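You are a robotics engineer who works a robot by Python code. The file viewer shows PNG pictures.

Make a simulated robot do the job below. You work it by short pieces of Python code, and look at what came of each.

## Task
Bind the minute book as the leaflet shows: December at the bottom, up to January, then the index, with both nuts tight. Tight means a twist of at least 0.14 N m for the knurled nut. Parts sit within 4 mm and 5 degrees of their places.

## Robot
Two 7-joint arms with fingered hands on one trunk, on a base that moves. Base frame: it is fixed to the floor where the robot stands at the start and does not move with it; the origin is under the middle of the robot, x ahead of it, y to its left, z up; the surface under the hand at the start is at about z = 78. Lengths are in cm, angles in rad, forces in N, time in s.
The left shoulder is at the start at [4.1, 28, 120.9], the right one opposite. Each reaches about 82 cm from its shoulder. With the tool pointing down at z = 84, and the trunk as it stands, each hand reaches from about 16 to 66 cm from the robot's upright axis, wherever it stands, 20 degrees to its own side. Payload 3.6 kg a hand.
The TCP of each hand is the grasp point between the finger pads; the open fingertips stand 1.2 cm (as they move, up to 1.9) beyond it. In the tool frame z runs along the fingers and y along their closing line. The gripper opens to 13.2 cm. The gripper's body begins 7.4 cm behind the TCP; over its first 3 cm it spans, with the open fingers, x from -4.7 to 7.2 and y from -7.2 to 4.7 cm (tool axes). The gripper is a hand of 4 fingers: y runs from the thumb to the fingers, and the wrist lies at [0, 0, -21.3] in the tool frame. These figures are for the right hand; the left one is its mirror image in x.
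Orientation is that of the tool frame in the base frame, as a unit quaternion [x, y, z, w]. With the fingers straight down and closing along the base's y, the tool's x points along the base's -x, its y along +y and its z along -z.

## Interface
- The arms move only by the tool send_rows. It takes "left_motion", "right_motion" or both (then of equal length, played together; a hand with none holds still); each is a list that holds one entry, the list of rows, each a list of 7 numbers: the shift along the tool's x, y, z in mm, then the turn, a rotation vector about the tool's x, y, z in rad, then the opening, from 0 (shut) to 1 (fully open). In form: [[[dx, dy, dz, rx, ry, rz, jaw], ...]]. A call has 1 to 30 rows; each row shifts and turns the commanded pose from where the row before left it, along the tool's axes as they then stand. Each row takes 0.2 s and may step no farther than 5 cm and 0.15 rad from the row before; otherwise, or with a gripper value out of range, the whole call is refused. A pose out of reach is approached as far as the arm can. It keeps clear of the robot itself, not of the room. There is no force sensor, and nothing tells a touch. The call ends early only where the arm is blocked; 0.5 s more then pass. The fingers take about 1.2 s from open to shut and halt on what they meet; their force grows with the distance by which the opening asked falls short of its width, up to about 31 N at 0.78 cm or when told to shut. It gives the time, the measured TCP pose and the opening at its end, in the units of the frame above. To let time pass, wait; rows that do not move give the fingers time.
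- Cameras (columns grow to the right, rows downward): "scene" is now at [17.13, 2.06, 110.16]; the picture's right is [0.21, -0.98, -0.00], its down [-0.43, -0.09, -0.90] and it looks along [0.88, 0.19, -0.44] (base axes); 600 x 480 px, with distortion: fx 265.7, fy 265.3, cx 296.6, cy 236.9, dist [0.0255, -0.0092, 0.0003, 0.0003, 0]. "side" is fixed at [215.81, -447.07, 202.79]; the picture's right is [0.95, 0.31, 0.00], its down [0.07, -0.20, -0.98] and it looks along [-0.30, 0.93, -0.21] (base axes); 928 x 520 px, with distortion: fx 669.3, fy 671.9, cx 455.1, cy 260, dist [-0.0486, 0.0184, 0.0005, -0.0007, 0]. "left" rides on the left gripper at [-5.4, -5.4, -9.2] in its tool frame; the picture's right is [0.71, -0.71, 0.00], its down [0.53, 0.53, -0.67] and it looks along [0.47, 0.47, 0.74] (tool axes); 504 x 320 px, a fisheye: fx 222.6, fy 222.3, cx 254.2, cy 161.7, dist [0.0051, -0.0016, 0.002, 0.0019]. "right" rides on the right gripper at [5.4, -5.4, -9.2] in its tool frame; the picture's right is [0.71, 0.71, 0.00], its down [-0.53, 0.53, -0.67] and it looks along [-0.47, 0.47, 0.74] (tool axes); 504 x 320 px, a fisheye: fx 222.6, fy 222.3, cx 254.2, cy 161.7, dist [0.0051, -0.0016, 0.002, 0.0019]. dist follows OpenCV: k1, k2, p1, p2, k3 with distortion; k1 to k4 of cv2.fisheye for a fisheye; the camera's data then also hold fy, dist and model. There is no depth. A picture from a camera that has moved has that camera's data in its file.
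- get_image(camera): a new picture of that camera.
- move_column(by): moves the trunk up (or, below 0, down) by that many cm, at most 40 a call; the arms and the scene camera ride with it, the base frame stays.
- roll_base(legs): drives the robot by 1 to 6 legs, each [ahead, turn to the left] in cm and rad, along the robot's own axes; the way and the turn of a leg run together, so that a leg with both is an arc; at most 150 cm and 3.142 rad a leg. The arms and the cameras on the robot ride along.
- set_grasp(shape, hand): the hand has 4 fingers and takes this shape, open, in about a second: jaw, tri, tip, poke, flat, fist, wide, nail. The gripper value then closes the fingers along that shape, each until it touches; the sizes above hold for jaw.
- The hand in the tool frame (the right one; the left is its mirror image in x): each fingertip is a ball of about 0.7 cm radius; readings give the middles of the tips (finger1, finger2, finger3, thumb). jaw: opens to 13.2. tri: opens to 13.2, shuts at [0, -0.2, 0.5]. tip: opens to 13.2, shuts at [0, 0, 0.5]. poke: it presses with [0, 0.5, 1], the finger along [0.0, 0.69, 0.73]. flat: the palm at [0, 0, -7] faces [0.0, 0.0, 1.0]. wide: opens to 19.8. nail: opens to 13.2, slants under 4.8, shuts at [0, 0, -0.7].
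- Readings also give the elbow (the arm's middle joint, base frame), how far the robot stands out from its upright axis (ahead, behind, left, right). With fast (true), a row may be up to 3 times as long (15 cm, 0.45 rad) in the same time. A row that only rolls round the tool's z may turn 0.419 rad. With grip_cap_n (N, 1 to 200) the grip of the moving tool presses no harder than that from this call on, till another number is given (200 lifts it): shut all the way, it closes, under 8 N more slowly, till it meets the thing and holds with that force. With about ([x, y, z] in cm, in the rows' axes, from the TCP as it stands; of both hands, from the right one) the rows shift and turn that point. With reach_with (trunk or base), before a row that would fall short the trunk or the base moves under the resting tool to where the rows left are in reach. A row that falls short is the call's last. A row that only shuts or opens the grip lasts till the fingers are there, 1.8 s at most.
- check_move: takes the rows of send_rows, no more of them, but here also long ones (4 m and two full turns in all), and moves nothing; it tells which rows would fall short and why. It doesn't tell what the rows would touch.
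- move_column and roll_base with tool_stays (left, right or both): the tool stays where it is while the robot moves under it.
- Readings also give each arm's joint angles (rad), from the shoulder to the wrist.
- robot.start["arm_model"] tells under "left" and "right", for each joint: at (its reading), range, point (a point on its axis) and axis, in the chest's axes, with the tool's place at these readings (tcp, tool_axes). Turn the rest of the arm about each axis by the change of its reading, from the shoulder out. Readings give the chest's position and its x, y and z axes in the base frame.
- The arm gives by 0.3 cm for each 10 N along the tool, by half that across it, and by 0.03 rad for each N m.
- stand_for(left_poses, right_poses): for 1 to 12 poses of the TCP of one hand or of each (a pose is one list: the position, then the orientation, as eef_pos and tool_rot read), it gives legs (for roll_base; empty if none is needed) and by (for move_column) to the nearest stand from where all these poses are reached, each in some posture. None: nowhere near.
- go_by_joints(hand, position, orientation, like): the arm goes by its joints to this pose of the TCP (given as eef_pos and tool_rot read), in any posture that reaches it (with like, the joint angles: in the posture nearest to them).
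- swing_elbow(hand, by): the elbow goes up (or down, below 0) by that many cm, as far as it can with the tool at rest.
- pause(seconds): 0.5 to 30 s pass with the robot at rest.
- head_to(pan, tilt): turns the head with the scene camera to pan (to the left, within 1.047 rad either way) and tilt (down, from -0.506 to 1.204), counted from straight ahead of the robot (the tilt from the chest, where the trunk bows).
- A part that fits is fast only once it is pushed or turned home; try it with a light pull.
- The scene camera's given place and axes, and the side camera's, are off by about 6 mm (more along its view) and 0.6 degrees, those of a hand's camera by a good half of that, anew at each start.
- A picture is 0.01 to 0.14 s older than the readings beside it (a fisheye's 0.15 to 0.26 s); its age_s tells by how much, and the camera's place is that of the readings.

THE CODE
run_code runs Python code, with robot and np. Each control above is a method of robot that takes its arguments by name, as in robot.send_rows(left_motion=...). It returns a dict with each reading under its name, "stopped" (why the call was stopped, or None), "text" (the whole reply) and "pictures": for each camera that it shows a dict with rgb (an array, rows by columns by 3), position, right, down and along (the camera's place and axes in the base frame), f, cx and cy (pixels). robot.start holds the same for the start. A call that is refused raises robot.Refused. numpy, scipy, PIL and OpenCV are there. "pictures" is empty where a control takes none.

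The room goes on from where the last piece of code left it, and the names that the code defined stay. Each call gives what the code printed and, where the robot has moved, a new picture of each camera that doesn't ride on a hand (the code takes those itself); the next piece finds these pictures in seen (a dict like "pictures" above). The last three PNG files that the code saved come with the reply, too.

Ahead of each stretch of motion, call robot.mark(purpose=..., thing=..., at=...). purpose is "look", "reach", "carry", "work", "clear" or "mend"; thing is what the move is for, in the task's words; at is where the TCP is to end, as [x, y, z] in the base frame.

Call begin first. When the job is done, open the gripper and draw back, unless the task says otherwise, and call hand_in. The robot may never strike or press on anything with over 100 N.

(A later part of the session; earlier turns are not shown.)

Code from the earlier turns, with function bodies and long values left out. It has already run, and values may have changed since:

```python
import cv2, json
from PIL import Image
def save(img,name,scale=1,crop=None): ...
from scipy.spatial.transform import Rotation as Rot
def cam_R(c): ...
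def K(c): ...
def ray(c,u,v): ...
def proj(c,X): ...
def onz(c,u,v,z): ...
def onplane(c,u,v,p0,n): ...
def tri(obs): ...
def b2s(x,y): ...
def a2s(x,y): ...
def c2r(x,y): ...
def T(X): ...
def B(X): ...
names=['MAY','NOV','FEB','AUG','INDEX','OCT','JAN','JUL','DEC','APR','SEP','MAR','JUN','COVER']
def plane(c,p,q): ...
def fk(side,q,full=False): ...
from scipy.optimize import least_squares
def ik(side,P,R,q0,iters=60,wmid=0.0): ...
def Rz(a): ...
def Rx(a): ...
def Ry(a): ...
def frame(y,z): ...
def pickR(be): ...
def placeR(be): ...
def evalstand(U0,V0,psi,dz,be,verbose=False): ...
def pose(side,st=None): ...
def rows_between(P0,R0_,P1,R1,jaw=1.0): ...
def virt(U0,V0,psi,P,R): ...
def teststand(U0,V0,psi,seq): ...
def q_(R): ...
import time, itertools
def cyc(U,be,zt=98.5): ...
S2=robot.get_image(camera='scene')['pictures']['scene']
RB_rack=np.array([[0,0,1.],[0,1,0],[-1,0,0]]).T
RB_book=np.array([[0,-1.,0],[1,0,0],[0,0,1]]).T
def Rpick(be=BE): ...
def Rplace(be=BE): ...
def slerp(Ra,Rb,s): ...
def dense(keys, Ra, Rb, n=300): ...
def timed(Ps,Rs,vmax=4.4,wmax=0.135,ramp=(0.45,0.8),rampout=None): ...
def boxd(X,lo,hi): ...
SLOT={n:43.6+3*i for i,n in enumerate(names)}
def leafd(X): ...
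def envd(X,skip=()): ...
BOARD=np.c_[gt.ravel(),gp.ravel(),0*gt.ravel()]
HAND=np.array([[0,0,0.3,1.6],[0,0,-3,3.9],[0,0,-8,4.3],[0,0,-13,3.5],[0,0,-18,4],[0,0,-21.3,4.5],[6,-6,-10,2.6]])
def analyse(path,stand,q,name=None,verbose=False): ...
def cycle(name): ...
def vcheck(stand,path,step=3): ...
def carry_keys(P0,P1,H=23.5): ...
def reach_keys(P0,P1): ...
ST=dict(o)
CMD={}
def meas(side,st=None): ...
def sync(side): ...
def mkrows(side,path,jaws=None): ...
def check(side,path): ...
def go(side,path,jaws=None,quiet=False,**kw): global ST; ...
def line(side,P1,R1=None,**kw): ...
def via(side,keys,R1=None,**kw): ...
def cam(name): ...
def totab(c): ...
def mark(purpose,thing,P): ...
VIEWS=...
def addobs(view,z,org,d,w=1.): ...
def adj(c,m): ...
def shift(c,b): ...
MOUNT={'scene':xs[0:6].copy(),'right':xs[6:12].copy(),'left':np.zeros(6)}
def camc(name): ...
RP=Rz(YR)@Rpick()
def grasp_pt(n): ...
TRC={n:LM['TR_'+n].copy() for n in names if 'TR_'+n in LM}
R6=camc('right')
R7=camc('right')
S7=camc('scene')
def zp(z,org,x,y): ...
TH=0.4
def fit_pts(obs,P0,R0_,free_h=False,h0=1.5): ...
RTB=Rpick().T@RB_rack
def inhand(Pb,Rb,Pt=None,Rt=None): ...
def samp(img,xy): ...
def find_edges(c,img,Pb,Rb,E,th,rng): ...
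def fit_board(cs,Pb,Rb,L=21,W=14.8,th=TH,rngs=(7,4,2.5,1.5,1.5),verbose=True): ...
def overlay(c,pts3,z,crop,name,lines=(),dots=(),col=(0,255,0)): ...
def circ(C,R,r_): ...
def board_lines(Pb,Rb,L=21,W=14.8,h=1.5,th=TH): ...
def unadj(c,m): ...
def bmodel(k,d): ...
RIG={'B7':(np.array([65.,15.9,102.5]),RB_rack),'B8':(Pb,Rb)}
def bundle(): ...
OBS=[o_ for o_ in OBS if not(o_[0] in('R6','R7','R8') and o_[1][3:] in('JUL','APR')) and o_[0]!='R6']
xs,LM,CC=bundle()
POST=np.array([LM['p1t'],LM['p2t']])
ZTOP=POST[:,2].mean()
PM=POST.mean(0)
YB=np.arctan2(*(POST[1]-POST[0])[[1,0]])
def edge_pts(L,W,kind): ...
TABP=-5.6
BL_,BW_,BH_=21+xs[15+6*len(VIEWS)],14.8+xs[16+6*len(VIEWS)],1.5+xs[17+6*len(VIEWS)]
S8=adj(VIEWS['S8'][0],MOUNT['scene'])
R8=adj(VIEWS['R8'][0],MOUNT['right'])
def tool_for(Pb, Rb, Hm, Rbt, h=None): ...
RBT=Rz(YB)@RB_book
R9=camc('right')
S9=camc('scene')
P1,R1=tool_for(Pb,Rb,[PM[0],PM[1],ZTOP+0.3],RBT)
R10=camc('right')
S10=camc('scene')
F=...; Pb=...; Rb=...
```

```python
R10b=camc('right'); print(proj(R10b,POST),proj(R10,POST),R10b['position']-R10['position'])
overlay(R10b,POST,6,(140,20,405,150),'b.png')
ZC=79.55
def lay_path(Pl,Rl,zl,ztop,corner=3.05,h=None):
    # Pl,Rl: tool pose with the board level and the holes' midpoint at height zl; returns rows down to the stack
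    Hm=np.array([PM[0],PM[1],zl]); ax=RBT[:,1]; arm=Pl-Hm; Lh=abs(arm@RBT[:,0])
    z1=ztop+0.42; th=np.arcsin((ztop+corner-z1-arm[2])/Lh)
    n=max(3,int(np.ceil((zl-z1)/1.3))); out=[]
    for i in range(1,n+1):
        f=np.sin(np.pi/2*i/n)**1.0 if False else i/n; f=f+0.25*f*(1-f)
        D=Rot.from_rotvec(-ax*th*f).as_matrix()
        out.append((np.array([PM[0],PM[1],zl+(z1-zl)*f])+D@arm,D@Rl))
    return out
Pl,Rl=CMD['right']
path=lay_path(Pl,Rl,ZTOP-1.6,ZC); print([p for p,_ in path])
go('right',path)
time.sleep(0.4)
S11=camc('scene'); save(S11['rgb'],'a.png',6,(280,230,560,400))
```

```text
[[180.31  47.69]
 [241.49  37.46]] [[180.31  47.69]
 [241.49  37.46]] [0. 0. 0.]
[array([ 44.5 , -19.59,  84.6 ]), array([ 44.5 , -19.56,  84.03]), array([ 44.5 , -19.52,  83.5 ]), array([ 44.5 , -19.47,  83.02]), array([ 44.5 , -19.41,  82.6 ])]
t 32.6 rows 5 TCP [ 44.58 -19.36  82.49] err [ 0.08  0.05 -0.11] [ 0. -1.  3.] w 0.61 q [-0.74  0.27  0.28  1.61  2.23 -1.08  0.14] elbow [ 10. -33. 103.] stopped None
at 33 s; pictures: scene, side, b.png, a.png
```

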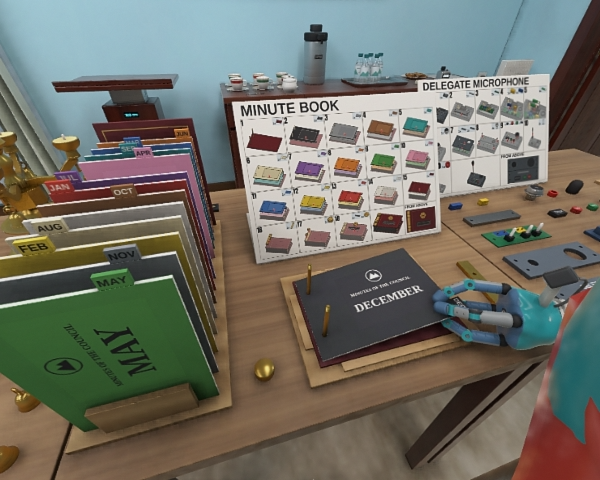

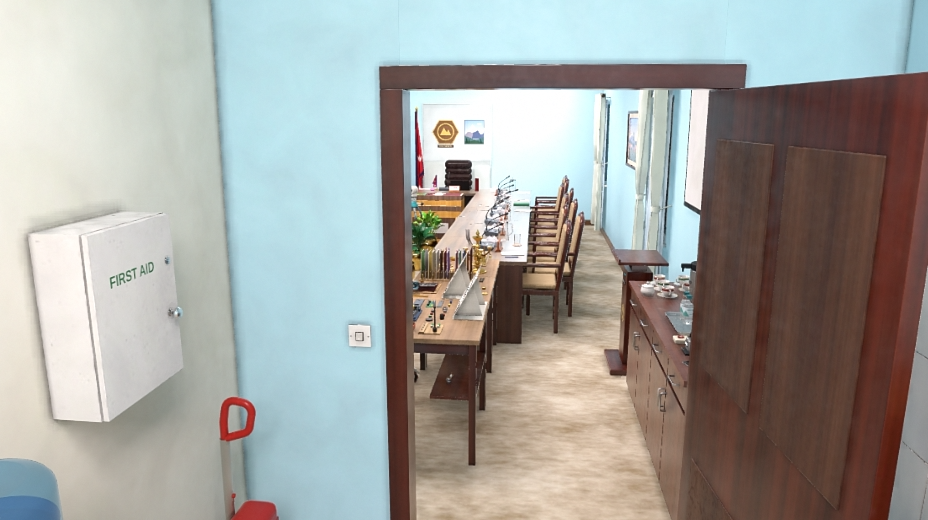

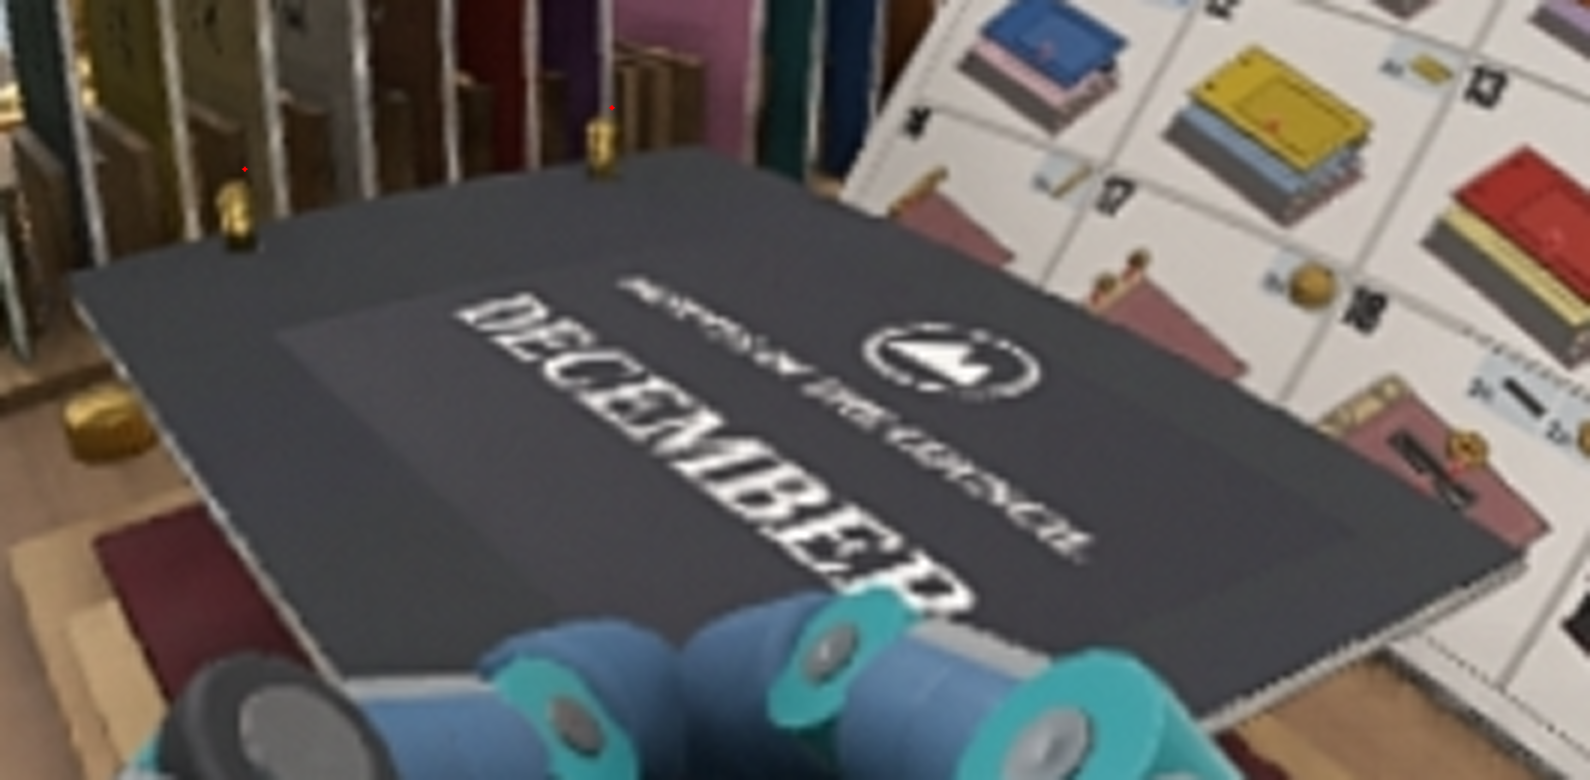

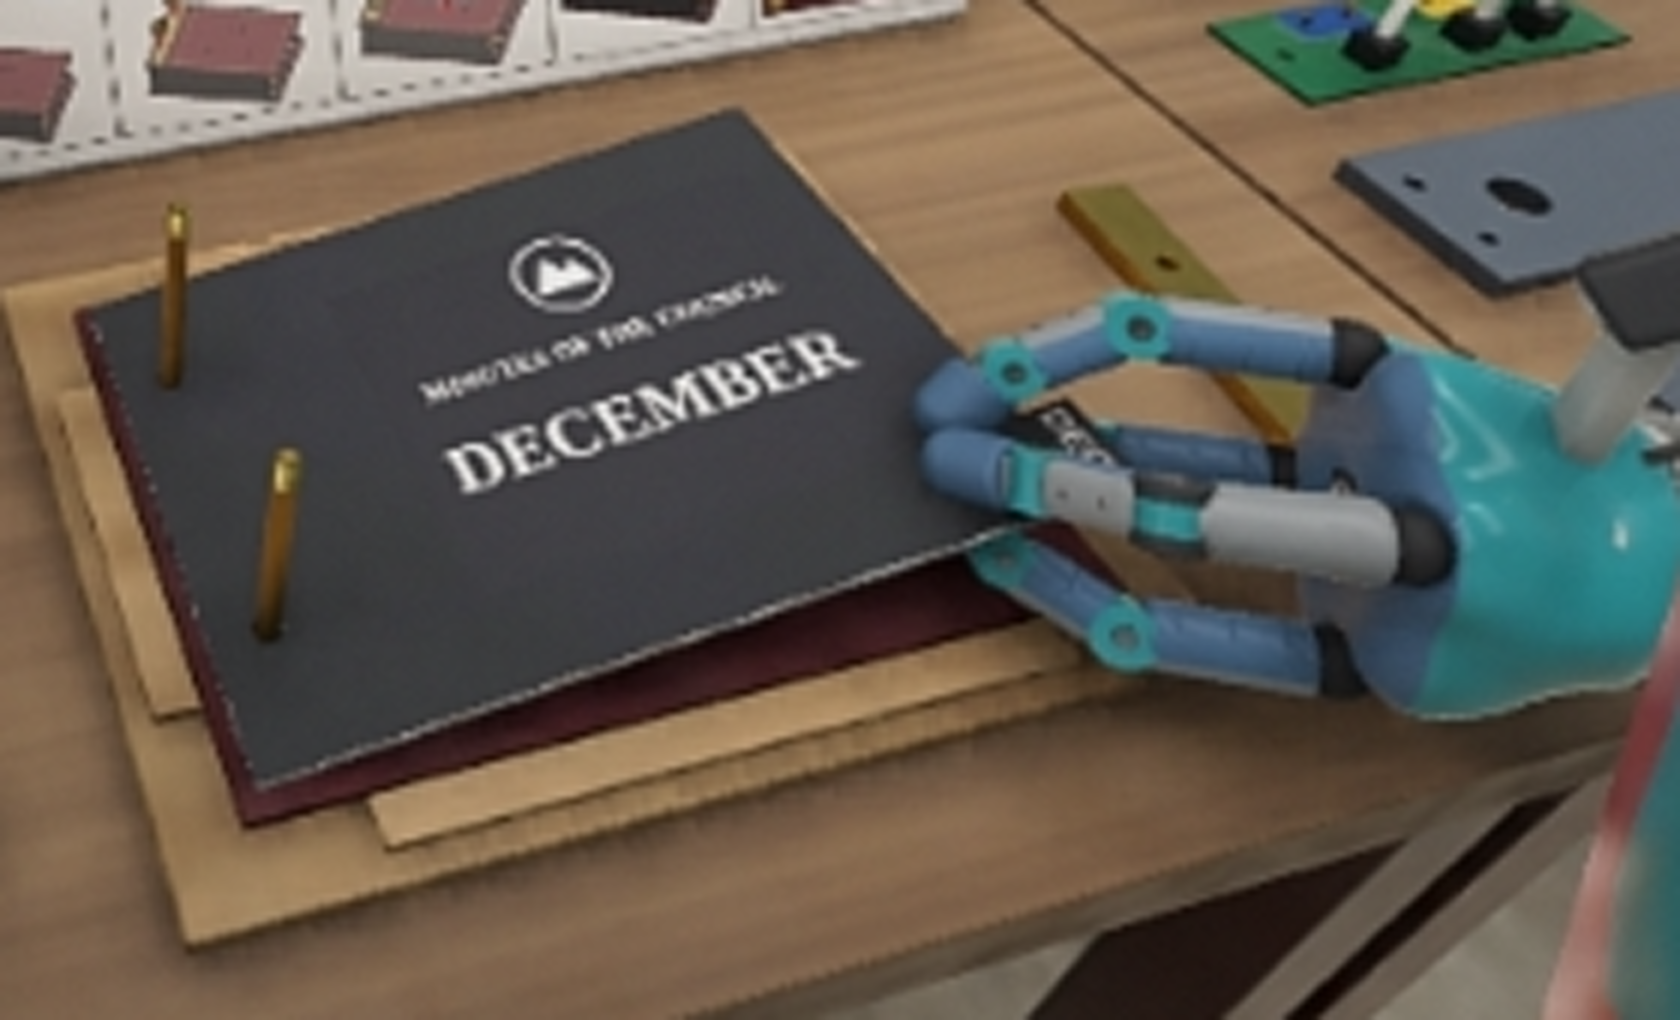

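```python
FULL=dict(zip(names,['May','November','February','August','index','October','January','July','December','April','September','March','June','front cover']))
def thing(n): return FULL[n]+('' if n=='COVER' else ' section')
for i,n in enumerate(names):
    SLOT[n]=42.7+2.9*i
    if n!='COVER': TRC[n]=np.array([SLOT[n],13.3-0.021*i,100.03])
TRC['COVER']=np.array([80.5,12.5,102.28])
JO=0.165
def release(n):
    P,R=CMD['right']; a=R[:,2].copy(); a[2]=0; a/=np.linalg.norm(a)
    mark('clear',thing(n),P-5*a)
    go('right',[(P,R),(P-1.1*a,R),(P-2.4*a-[0,0,0.45],R),(P-3.7*a-[0,0,0.7],R),(P-5*a-[0,0,0.5],R)],jaws=JO)
def reach_path(n):
    Pg=grasp_pt(n); P0=CMD['right'][0]; U=Pg[0]; Um=max(0.45*U+0.55*P0[0],54.)
    zl=max(Pg[2]+7.5,108 if U>70 else 0)
    keys=[(P0+[1.5,0.5,7],0.06),([Um,-7,max(101,zl-3)],0.52),([max(U,0.75*U+0.25*Um),Pg[1]-4,zl],0.92),(Pg+[0,-0.3,5],1),(Pg+[0,0,3.5],1)]
    return via('right',keys,RP,rampout=(0.45,0.7))+[(Pg+[0,0,1.9],RP),(Pg+[0,0,0.6],RP),(Pg,RP)]
def clear_report(path,n,held=False):
    m={}
    for P,R in path:
        H=HAND[:,:3]@R.T+P
        for k,v in envd(H[1:],GONE+[n]).items(): m['h_'+k]=min(m.get('h_'+k,99),(v-HAND[1:,3]).min())
        if held:
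            Bd=BOARD@(R@IH[1]).T+P+R@IH[0]
            for k,v in envd(Bd,GONE+[n]).items(): m['b_'+k]=min(m.get('b_'+k,99),v.min())
    return {k:round(float(v),1) for k,v in m.items() if v<3}
GONE=['DEC']
Pt,Rt=meas('right')
Rn=RTB@Rot.from_rotvec(np.radians([0,2.4,4.0])).as_matrix(); IH=(Rn@np.array([-19.25,5.6,0.03]),Rn)
release('DEC')
S12=camc('scene'); save(S12['rgb'],'a.png',6,(280,230,560,400))
path=reach_path('NOV'); print(len(path),check('right',path[1::2]+[path[-1]]),clear_report(path,'NOV'))
```

```text
t 34.9 rows 5 TCP [ 41.77 -23.52  82.09] err [ 0.03  0.06 -0.01] [4. 2. 4.] w 2.08 q [-0.78  0.3   0.33  1.5   2.3  -1.2   0.06] elbow [ 10. -34. 104.] stopped None
23 every row is in reach {'h_table': 2.5, 'h_rack': -1.2}
at 35 s; pictures: scene, side, a.png
```

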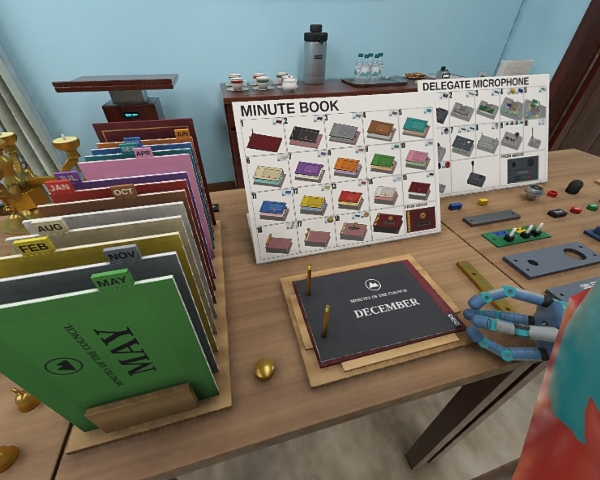

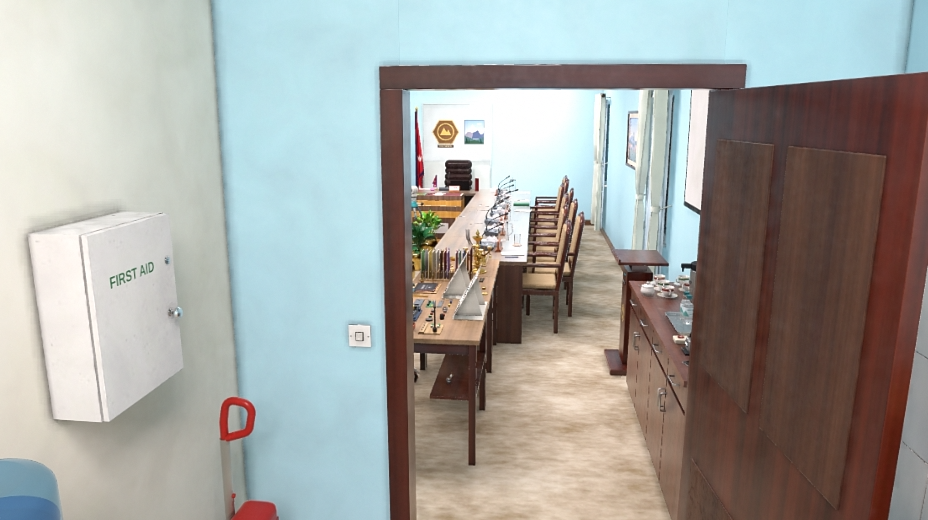

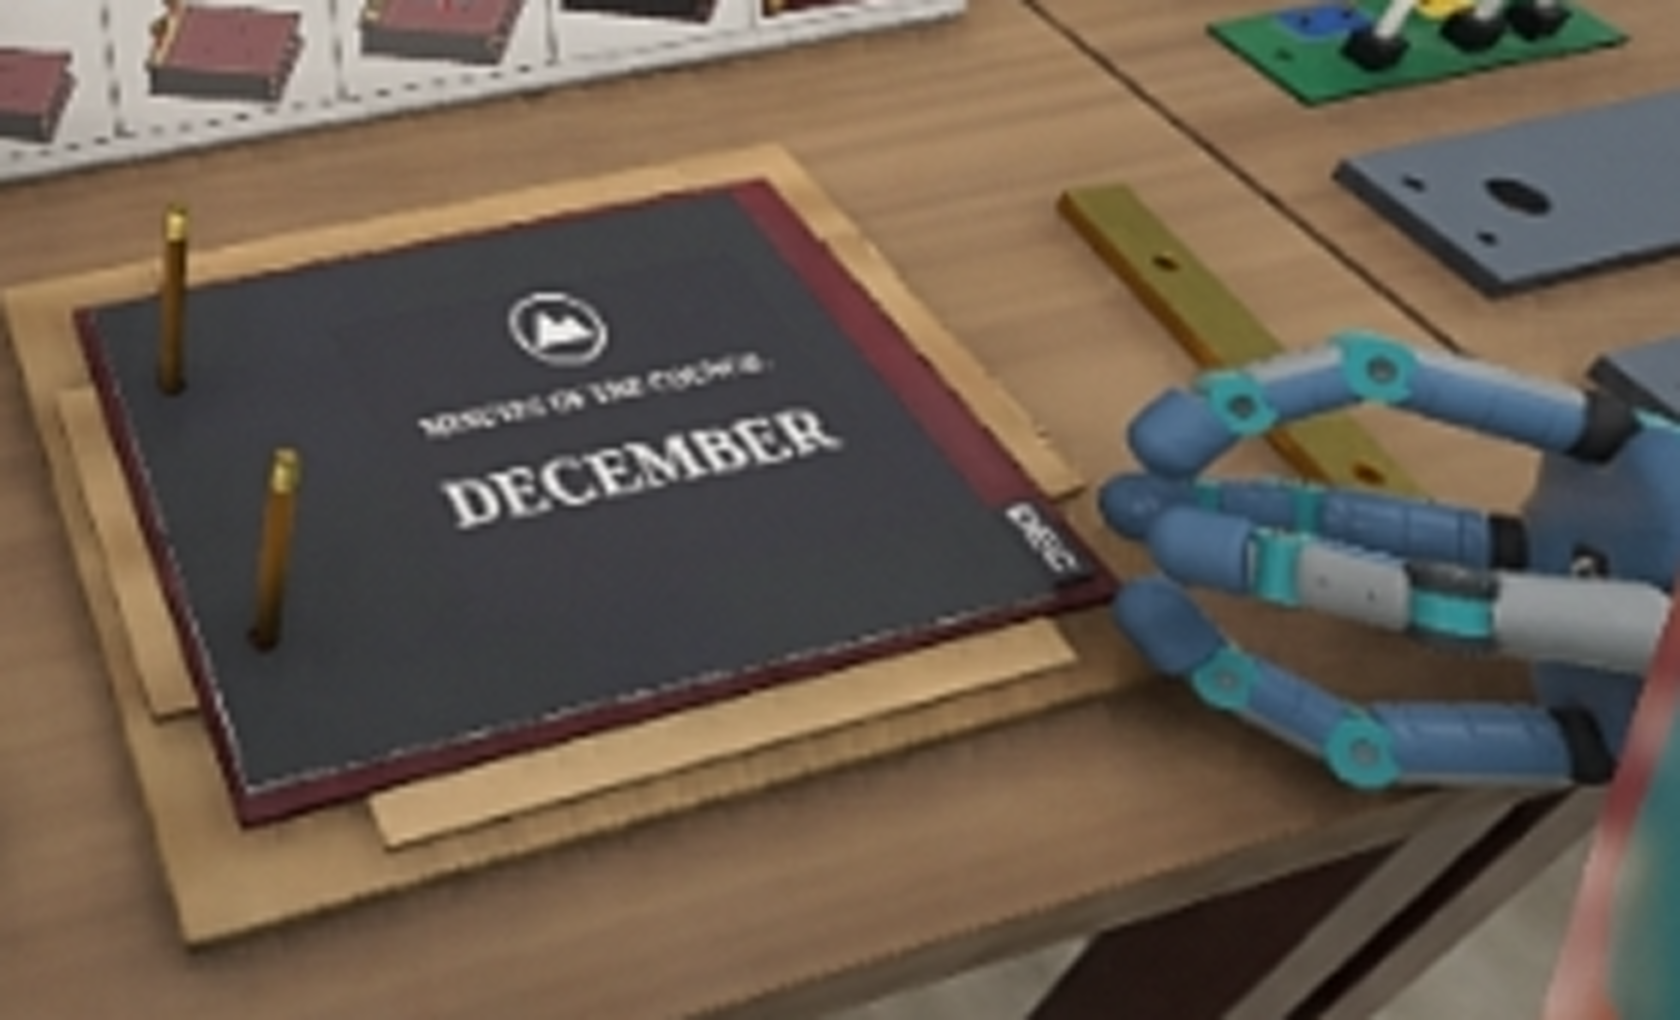

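```python
def fit_laid(c,ztop,L=None,W=None,h=None):
    L=L or BL_; W=W or BW_; h=h or BH_
    Pb,Rb,F=fit_board([(c,'scene')],np.array([PM[0],PM[1],ztop+0.2])-RBT@[h,0,0],RBT,L=L,W=W,rngs=(2,1.5,1.2),verbose=False)
    print('laid: holes-posts',[Pb+Rb@[h,s,0]-[p[0],p[1],ztop+0.2] for s,p in zip((-4,4),POST)],'rot deg',np.degrees(Rot.from_matrix(RBT.T@Rb).as_rotvec()))
fit_laid(S12,ZC)
mark('reach',thing('NOV'),grasp_pt('NOV'))
go('right',path)
Rg=camc('right'); save(Rg['rgb'],'a.png',2.5)
```

```text
laid: holes-posts [array([ 0.31, -0.05, -0.58]), array([ 0.32, -0.15, -0.23])] rot deg [ 2.51 -0.3  -0.78]
t 39.9 rows 23 TCP [45.63 15.17 98.28] err [ 0.01 -0.01 -0.05] [ 2.  2. -3.] w 2.13 q [ 0.72  0.7  -0.92  2.28  0.9  -1.41  1.12] elbow [ 52. -22. 110.] stopped None
at 40 s; pictures: scene, side, a.png
```

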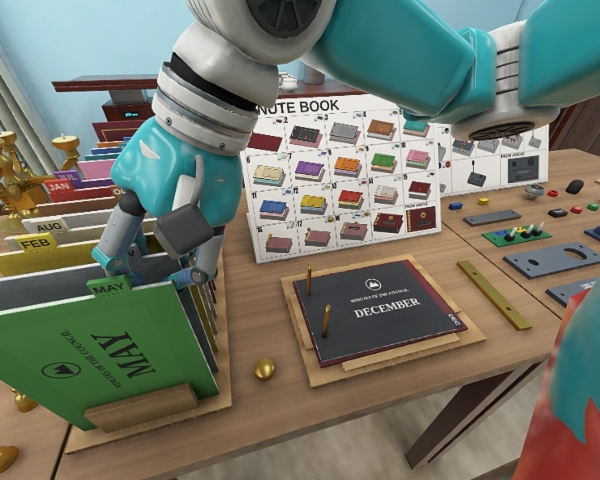

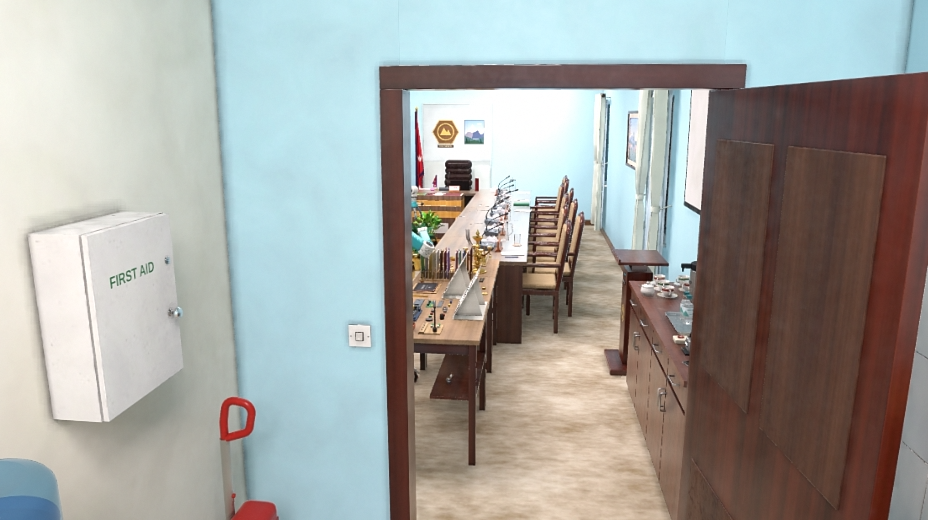

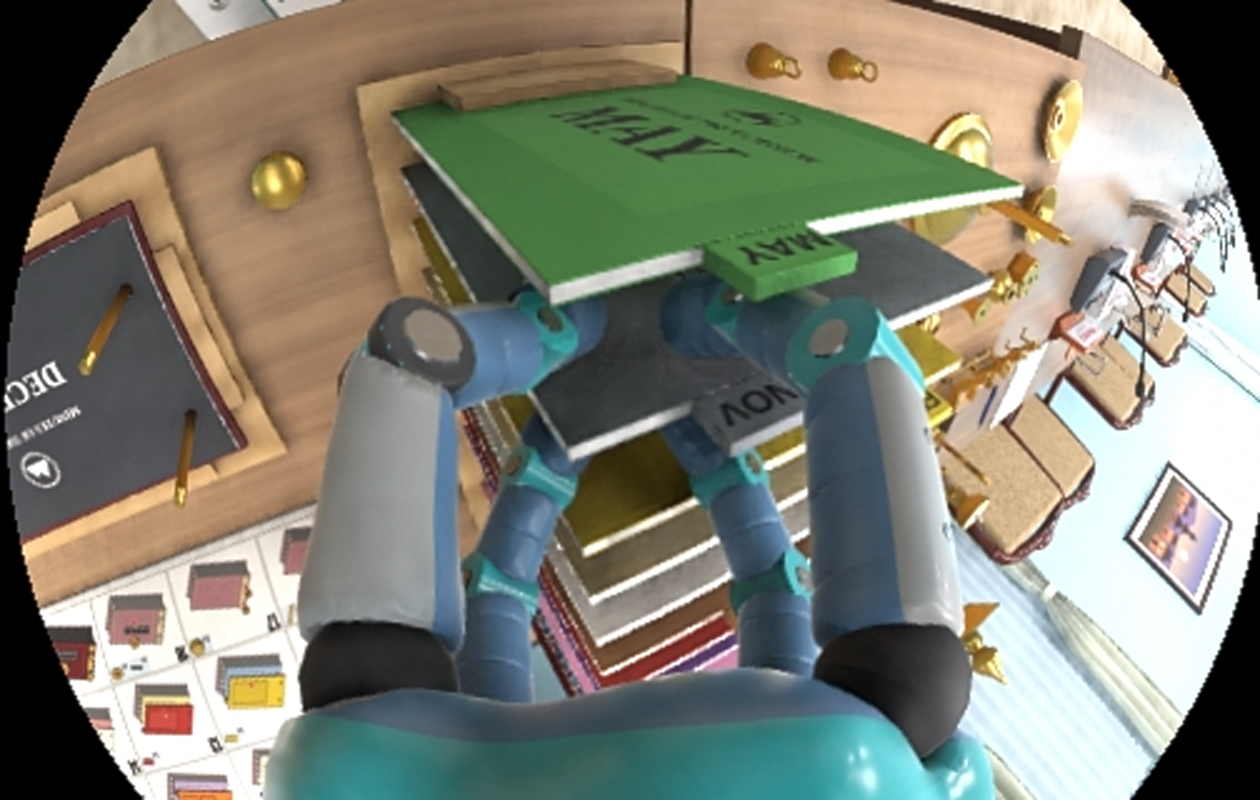

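```python
SREF=CC['S7']; SREF_img=cv2.cvtColor(S7['rgb'],cv2.COLOR_RGB2GRAY).astype(np.float32)
PATCH=[([42.5,7.5,79],13),([40.5,2.06,78.8],9),([66,5.6,78.5],10),([57,-45,78.3],12)]
def register(c,verbose=False):
    # small turn of the scene camera so that static patches lie where the reference picture has them
    g=cv2.cvtColor(c['rgb'],cv2.COLOR_RGB2GRAY).astype(np.float32); d=[]
    for X,hw in PATCH[:2]:
        p0=proj(SREF,X)[0]; p1=proj(c,X)[0]
        tm=cv2.getRectSubPix(SREF_img,(2*hw+1,2*hw+1),tuple(map(float,p0)))
        im=cv2.getRectSubPix(g,(2*hw+9,2*hw+9),tuple(map(float,p1)))
        W=np.array([[1,0,4],[0,1,4]],np.float32)
        try:
            cc,W=cv2.findTransformECC(tm,im,W,cv2.MOTION_TRANSLATION,(3,50,1e-5),None,3)
            if cc>0.9 and np.abs(W[:,2]-4).max()<2.5: d.append(W[:,2]-4)
        except cv2.error: pass
    if not d: print('no registration'); return c
    if verbose: print('scene shift px',np.round(d,2).tolist())
    d=np.mean(d,0); return adj(c,np.array([0,0,0,d[1]/c['f']*0.85,-d[0]/c['f']*0.92,0]))
def fit_board2(S_,R_,Pb,Rb,L=None,W=None,th=TH,rngs=(8,5,3,2,1.5,1.5),prior=None):
    L=L or BL_; W=W or BW_
    imS=S_['rgb'].astype(float); imR=R_['rgb'].astype(float); m=np.zeros(6); Pt,Rt=CMD['right']
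    for rng in rngs:
        Rc=adj(R_,m)
        F=[find_edges(S_,imS,Pb,Rb,edge_pts(L,W,'scene'),th,rng),find_edges(Rc,imR,Pb,Rb,edge_pts(L,W,'right'),th,rng)]
        A=[[np.array([f[j] for f in Fi]) for j in range(4)] for Fi in F]
        def res(x):
            R=Rb@Rot.from_rotvec(x[3:6]).as_matrix(); P=Pb+x[:3]
            tc=R.T@(Pt-P)
            return np.concatenate([((proj(c,P+a[0]@R.T)-a[1])*a[2]).sum(1)*a[3] for c,a in zip((S_,adj(R_,x[6:])),A)]+[x[:6]*[.3,.3,.3,3,3,3],x[6:9]/0.07*0.7,x[9:]/0.003*0.7,[(tc[2]+0.05)/0.12*0.7]])
        s=least_squares(res,np.r_[np.zeros(6),m],loss='cauchy',f_scale=max(0.4,rng/5))
        Pb=Pb+s.x[:3]; Rb=Rb@Rot.from_rotvec(s.x[3:6]).as_matrix(); m=s.x[6:]
    n0=len(F[0]); e=s.fun[:n0+len(F[1])]; q=(np.mean(np.abs(e[:n0])<0.6),np.mean(np.abs(e[n0:])<0.6))
    print('edge pts',[len(f) for f in F],'inliers %.2f %.2f'%q,'hand cam slack',m[:3],m[3:]*1000)
    return Pb,Rb,F,adj(R_,m),q
TABS={'JAN':5.6,'JUL':5.6,'FEB':3.4,'AUG':3.4,'MAR':1.1,'SEP':1.1,'APR':-1.1,'OCT':-1.1,'MAY':-3.4,'NOV':-3.4,'JUN':-5.6,'DEC':-5.6,'INDEX':None,'COVER':None}
def carry_path(n,hz=1.6,h=None):
    h=h or BH_
    R1=RBT@IH[1].T; P1=np.array([PM[0],PM[1],ZTOP+hz])-R1@(IH[0]+IH[1]@[h,0,0])
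    P0=CMD['right'][0]; U=P0[0]; Um=max(0.5*U+0.5*P1[0],54.); near=np.clip((56-U)/12,0,1); H=24.3 if n!='COVER' else 24
    keys=[(P0+[0,0,3],0),(P0+[0,1.5*near,8],0),(P0+[0,-1.5+3.5*near,H-3],0),([U+1.5*near,P0[1]-4+4.5*near,P0[2]+H],0.04),([Um+0.3*(U-Um)*(U>Um),5.,P0[2]+H-1.7],0.26),([Um,-5.5,115],0.52),([0.7*P1[0]+0.3*Um,P1[1]+2.5,P1[2]+11.5],0.88),(P1+[0,0,3],1),(P1,1)]
    return via('right',keys,R1,ramp=(0.3,0.7),rampout=(0.3,0.65))
def pinch_carry(n):
    global TABP
    TABP=TABS[n]
    path=carry_path(n); msg=check('right',path[1::2]+[path[-1]]); rep=clear_report(path,n,True); print(len(path),msg,rep)
    assert msg.startswith('every row'),msg
    go('right',[CMD['right']],jaws=0.0,quiet=True); print('width',ST['right_width'])
    mark('carry',thing(n),[44.5,-19.5,ZC+3+0.4*len(GONE)])
    go('right',path)
def look_board(L=None,W=None,h=None,rngs=(8,5,3,2,1.5,1.5)):
    global Pb,Rb,Sx,Rx_,QUAL
    h=h or BH_
    time.sleep(0.3)
    Sx=register(camc('scene'),True); Rr=camc('right'); Pt,Rt=CMD['right']
    Pb,Rb,F,Rx_,QUAL=fit_board2(Sx,Rr,Pt+Rt@IH[0],Rt@IH[1],L,W,rngs=rngs); inhand(Pb,Rb,Pt,Rt)
    print('holes-posts',[Pb+Rb@[h,s,0]-p for s,p in zip((-4,4),POST)])
    a=overlay(Sx,POST,6,(275,205,505,360),None,board_lines(Pb,Rb,L or BL_,W or BW_,h),[f[1] for f in F[0]])
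    b=overlay(Rx_,POST,5,(135,25,411,150),None,board_lines(Pb,Rb,L or BL_,W or BW_,h),[f[1] for f in F[1]])
    Image.fromarray(np.vstack([a,b])).save('a.png')
pinch_carry('NOV')
look_board()
```

```text
26 every row is in reach {'h_rack': -1.0, 'b_table': 1.5, 'b_posts': 1.3, 'b_rack': 1.9}
width 0.28
t 47.3 rows 26 TCP [ 44.42 -19.5   88.35] err [ 0.04  0.06 -0.12] [-0.  0.  4.] w 0.29 q [-0.69  0.03  0.59  1.74  2.05 -1.37  0.44] elbow [  9. -26. 101.] stopped None
scene shift px [[-0.18000000715255737, -0.3199999928474426], [-0.03999999910593033, 0.18000000715255737]]
edge pts [94, 96] inliers 0.91 0.95 hand cam slack [-0.02 -0.12  0.08] [ 12.11  -0.55 -16.72]
TCP in board [19.64 -5.37 -0.06] board rot vs nominal (about t,p,n) deg [1.24 1.59 3.59]
holes-posts [array([-0.11,  0.38,  1.38]), array([-0.09,  0.33,  1.57])]
at 47 s; pictures: scene, side, a.png
```

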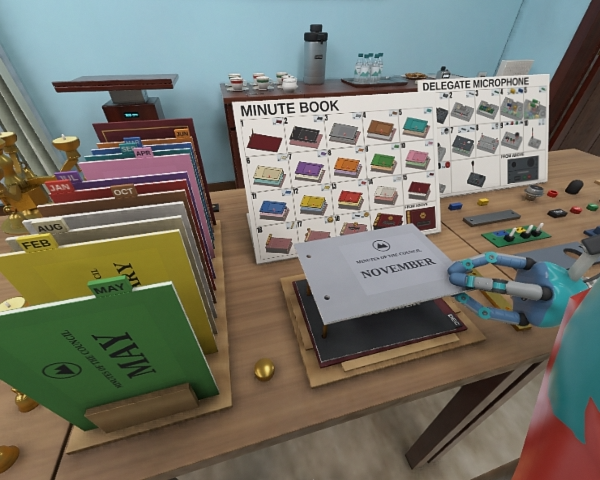

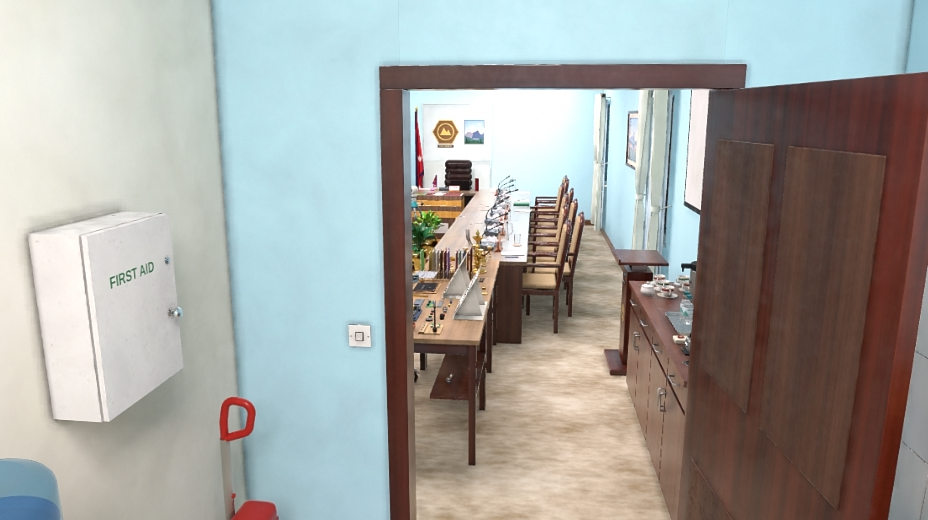

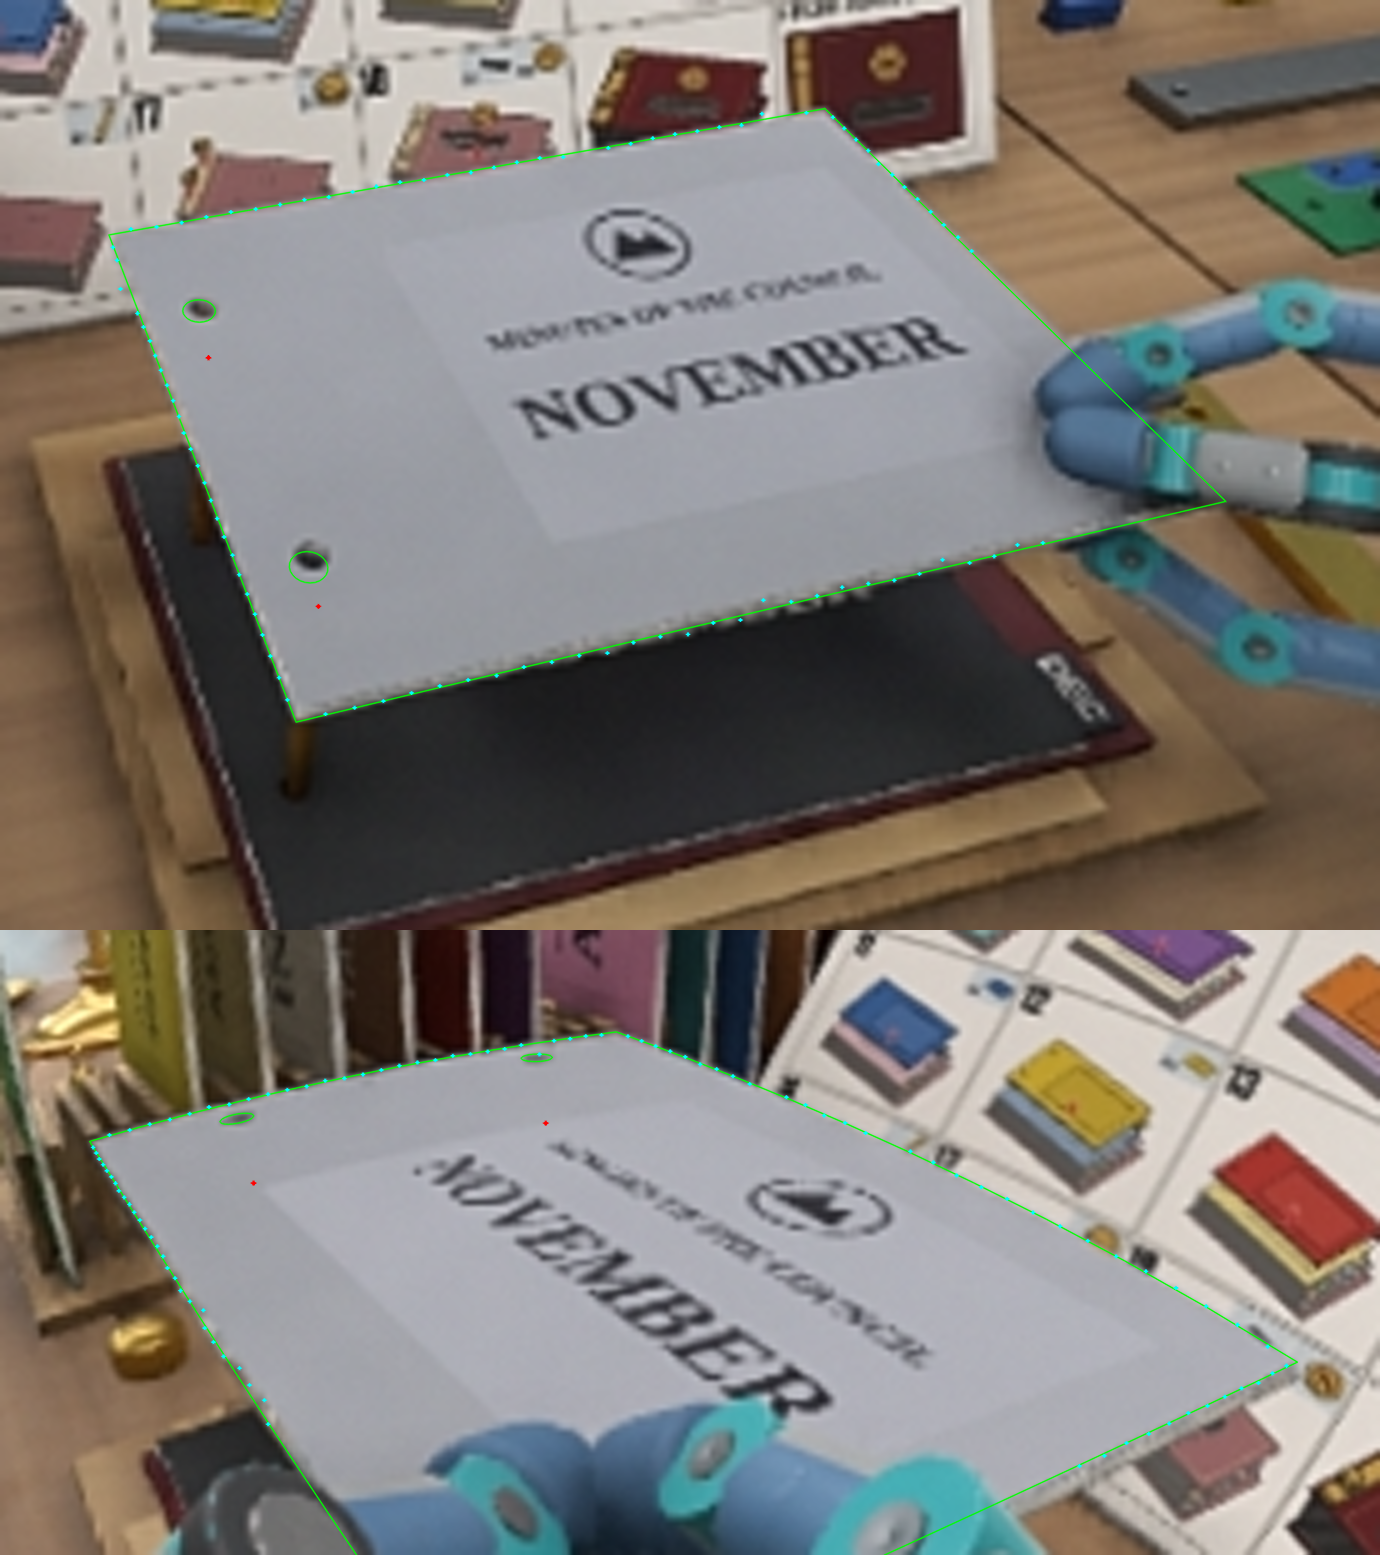

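```python
from scipy.special import ndtr
def find_edges_band(c,img,Pb,Rb,E,th,rng,white=True,sig=0.62):
    tng=np.c_[-E[:,3],E[:,2],0*E[:,0]]; out=np.c_[E[:,2:4],0*E[:,0]]
    X=np.c_[E[:,:2],np.full(len(E),th/2)]
    p=proj(c,Pb+X@Rb.T); tt=proj(c,Pb+(X+0.1*tng)@Rb.T)-p; oo=proj(c,Pb+(X+0.1*out)@Rb.T)-p
    tt/=np.linalg.norm(tt,axis=1)[:,None]; n=np.c_[-tt[:,1],tt[:,0]]; n*=np.sign((n*oo).sum(1))[:,None]
    w=((proj(c,Pb+(X-[0,0,th])@Rb.T)-p)*n).sum(1)
    res=[]; x0=np.arange(-rng,rng+.01,0.1)
    for i in range(len(E)):
        if not(6<p[i,0]<img.shape[1]-7 and 6<p[i,1]<img.shape[0]-7): continue
        wi=max(w[i],0); s=np.arange(-rng-1.6,rng+wi+1.61,0.4)
        I=np.mean([samp(img,p[i]+s[:,None]*n[i]+k*tt[i]) for k in(-1.2,-.6,0,.6,1.2)],0)
        a=I[:2].mean(0)
        f1=ndtr((s[None]-x0[:,None]-0.08*wi)/sig); f2=ndtr((s[None]-x0[:,None]-0.94*wi)/sig)
        A=np.stack([f1-f2,f2],2); Y=I[None]-(1-f1)[...,None]*a
        b0=np.full(3,175.) if white else a*0.8
        lam=0.25 if white else 1.0
        G=np.einsum('xsi,xsj->xij',A,A)+np.diag([lam,1e-6]); rhs=np.einsum('xsi,xsc->xic',A,Y); rhs[:,0]+=lam*b0
        sol=np.linalg.solve(G,rhs)
        cost=((Y-A@sol)**2).sum((1,2))+lam*((sol[:,0]-b0)**2).sum(1)
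        j=np.argmin(cost)
        if j==0 or j==len(x0)-1: continue
        far=np.abs(x0-x0[j])>0.85
        gain=np.sqrt(max(cost[far].min()-cost[j],0)) if far.any() else 0
        wt=min(1,gain/45)*min(1,gain/np.sqrt(cost[j]+1)*1.2)
        if wt>0.12: res.append((X[i],p[i]+n[i]*x0[j],n[i],wt))
    return res
BL_,BW_,BH_=21.0,14.8,1.5
def fit_board2(S_,R_,Pb,Rb,L=None,W=None,th=TH,rngs=(8,5,3),white=True):
    L=L or BL_; W=W or BW_
    imS=S_['rgb'].astype(float); imR=R_['rgb'].astype(float); m=np.zeros(8); Pt,Rt=CMD['right']
    for k,rng in enumerate(list(rngs)+[3,2,1.5]):
        fe=find_edges if k<len(rngs) else (lambda *a: find_edges_band(*a,white=white))
        Rc=adj(R_,m[:6])
        F=[fe(S_,imS,Pb,Rb,edge_pts(L,W,'scene'),th,rng),fe(Rc,imR,Pb,Rb,edge_pts(L,W,'right'),th,rng)]
        A=[[np.array([f[j] for f in Fi]) for j in range(4)] for Fi in F]
        def res(x):
            R=Rb@Rot.from_rotvec(x[3:6]).as_matrix(); P=Pb+x[:3]; tc=R.T@(Pt-P)
            return np.concatenate([(((proj(c,P+a[0]@R.T)-a[1])*a[2]).sum(1)+bi)*a[3] for c,a,bi in zip((S_,adj(R_,x[6:12])),A,x[12:])]+[x[:6]*[.3,.3,.3,3,3,3],x[6:9]/0.07*0.7,x[9:12]/0.003*0.7,x[12:]/0.2*0.7,[(tc[2]+0.05)/0.12*0.7]])
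        nE=len(F[0])+len(F[1]); fs=max(0.4,rng/5)
        def rres(x):
            r_=res(x); r_[:nE]=np.sign(r_[:nE])*fs*np.sqrt(np.log1p((r_[:nE]/fs)**2)); return r_
        s=least_squares(rres,np.r_[np.zeros(6),m])
        Pb=Pb+s.x[:3]; Rb=Rb@Rot.from_rotvec(s.x[3:6]).as_matrix(); m=s.x[6:]
    n0=len(F[0]); e=s.fun[:nE]; q=(np.mean(np.abs(e[:n0])<0.45),np.mean(np.abs(e[n0:])<0.45),np.abs(m[3:6]).max())
    print('edge pts',[len(f) for f in F],'inliers %.2f %.2f'%q[:2],'hand cam slack',m[:3],m[3:6]*1000,'bias',m[6:])
    return Pb,Rb,F,adj(R_,m[:6]),q
# test on December's picture just before it went on
keep=CMD['right']; CMD['right']=(np.array([44.56,-19.55,87.57]),keep[1]); TABP=-5.6
P_,R_,F,_,_=fit_board2(register(S9),R9,np.array([PM[0],PM[1],ZTOP+0.7])-RBT@[BH_,0,0],RBT,rngs=(3,)); print('DEC',[P_+R_@[BH_,s,0]-p for s,p in zip((-4,4),POST)])
CMD['right']=keep; TABP=TABS['NOV']
look_board(rngs=(8,5,3))
```

```text
edge pts [96, 92] inliers 0.98 1.00 hand cam slack [ 0.02 -0.05  0.03] [0.4  1.29 0.48] bias [0.04 0.11]
DEC [array([0.11, 0.05, 0.79]), array([0.13, 0.07, 0.78])]
scene shift px [[-0.17000000178813934, -0.28999999165534973], [-0.05999999865889549, 0.1599999964237213]]
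edge pts [94, 96] inliers 0.97 0.99 hand cam slack [ 0.04 -0.1  -0.01] [ 2.42  1.04 -1.5 ] bias [ 0.13 -0.01]
TCP in board [19.49 -5.58  0.  ] board rot vs nominal (about t,p,n) deg [0.12 1.51 3.21]
holes-posts [array([0.22, 0.17, 1.28]), array([0.24, 0.06, 1.32])]
at 47 s; pictures: a.png
```

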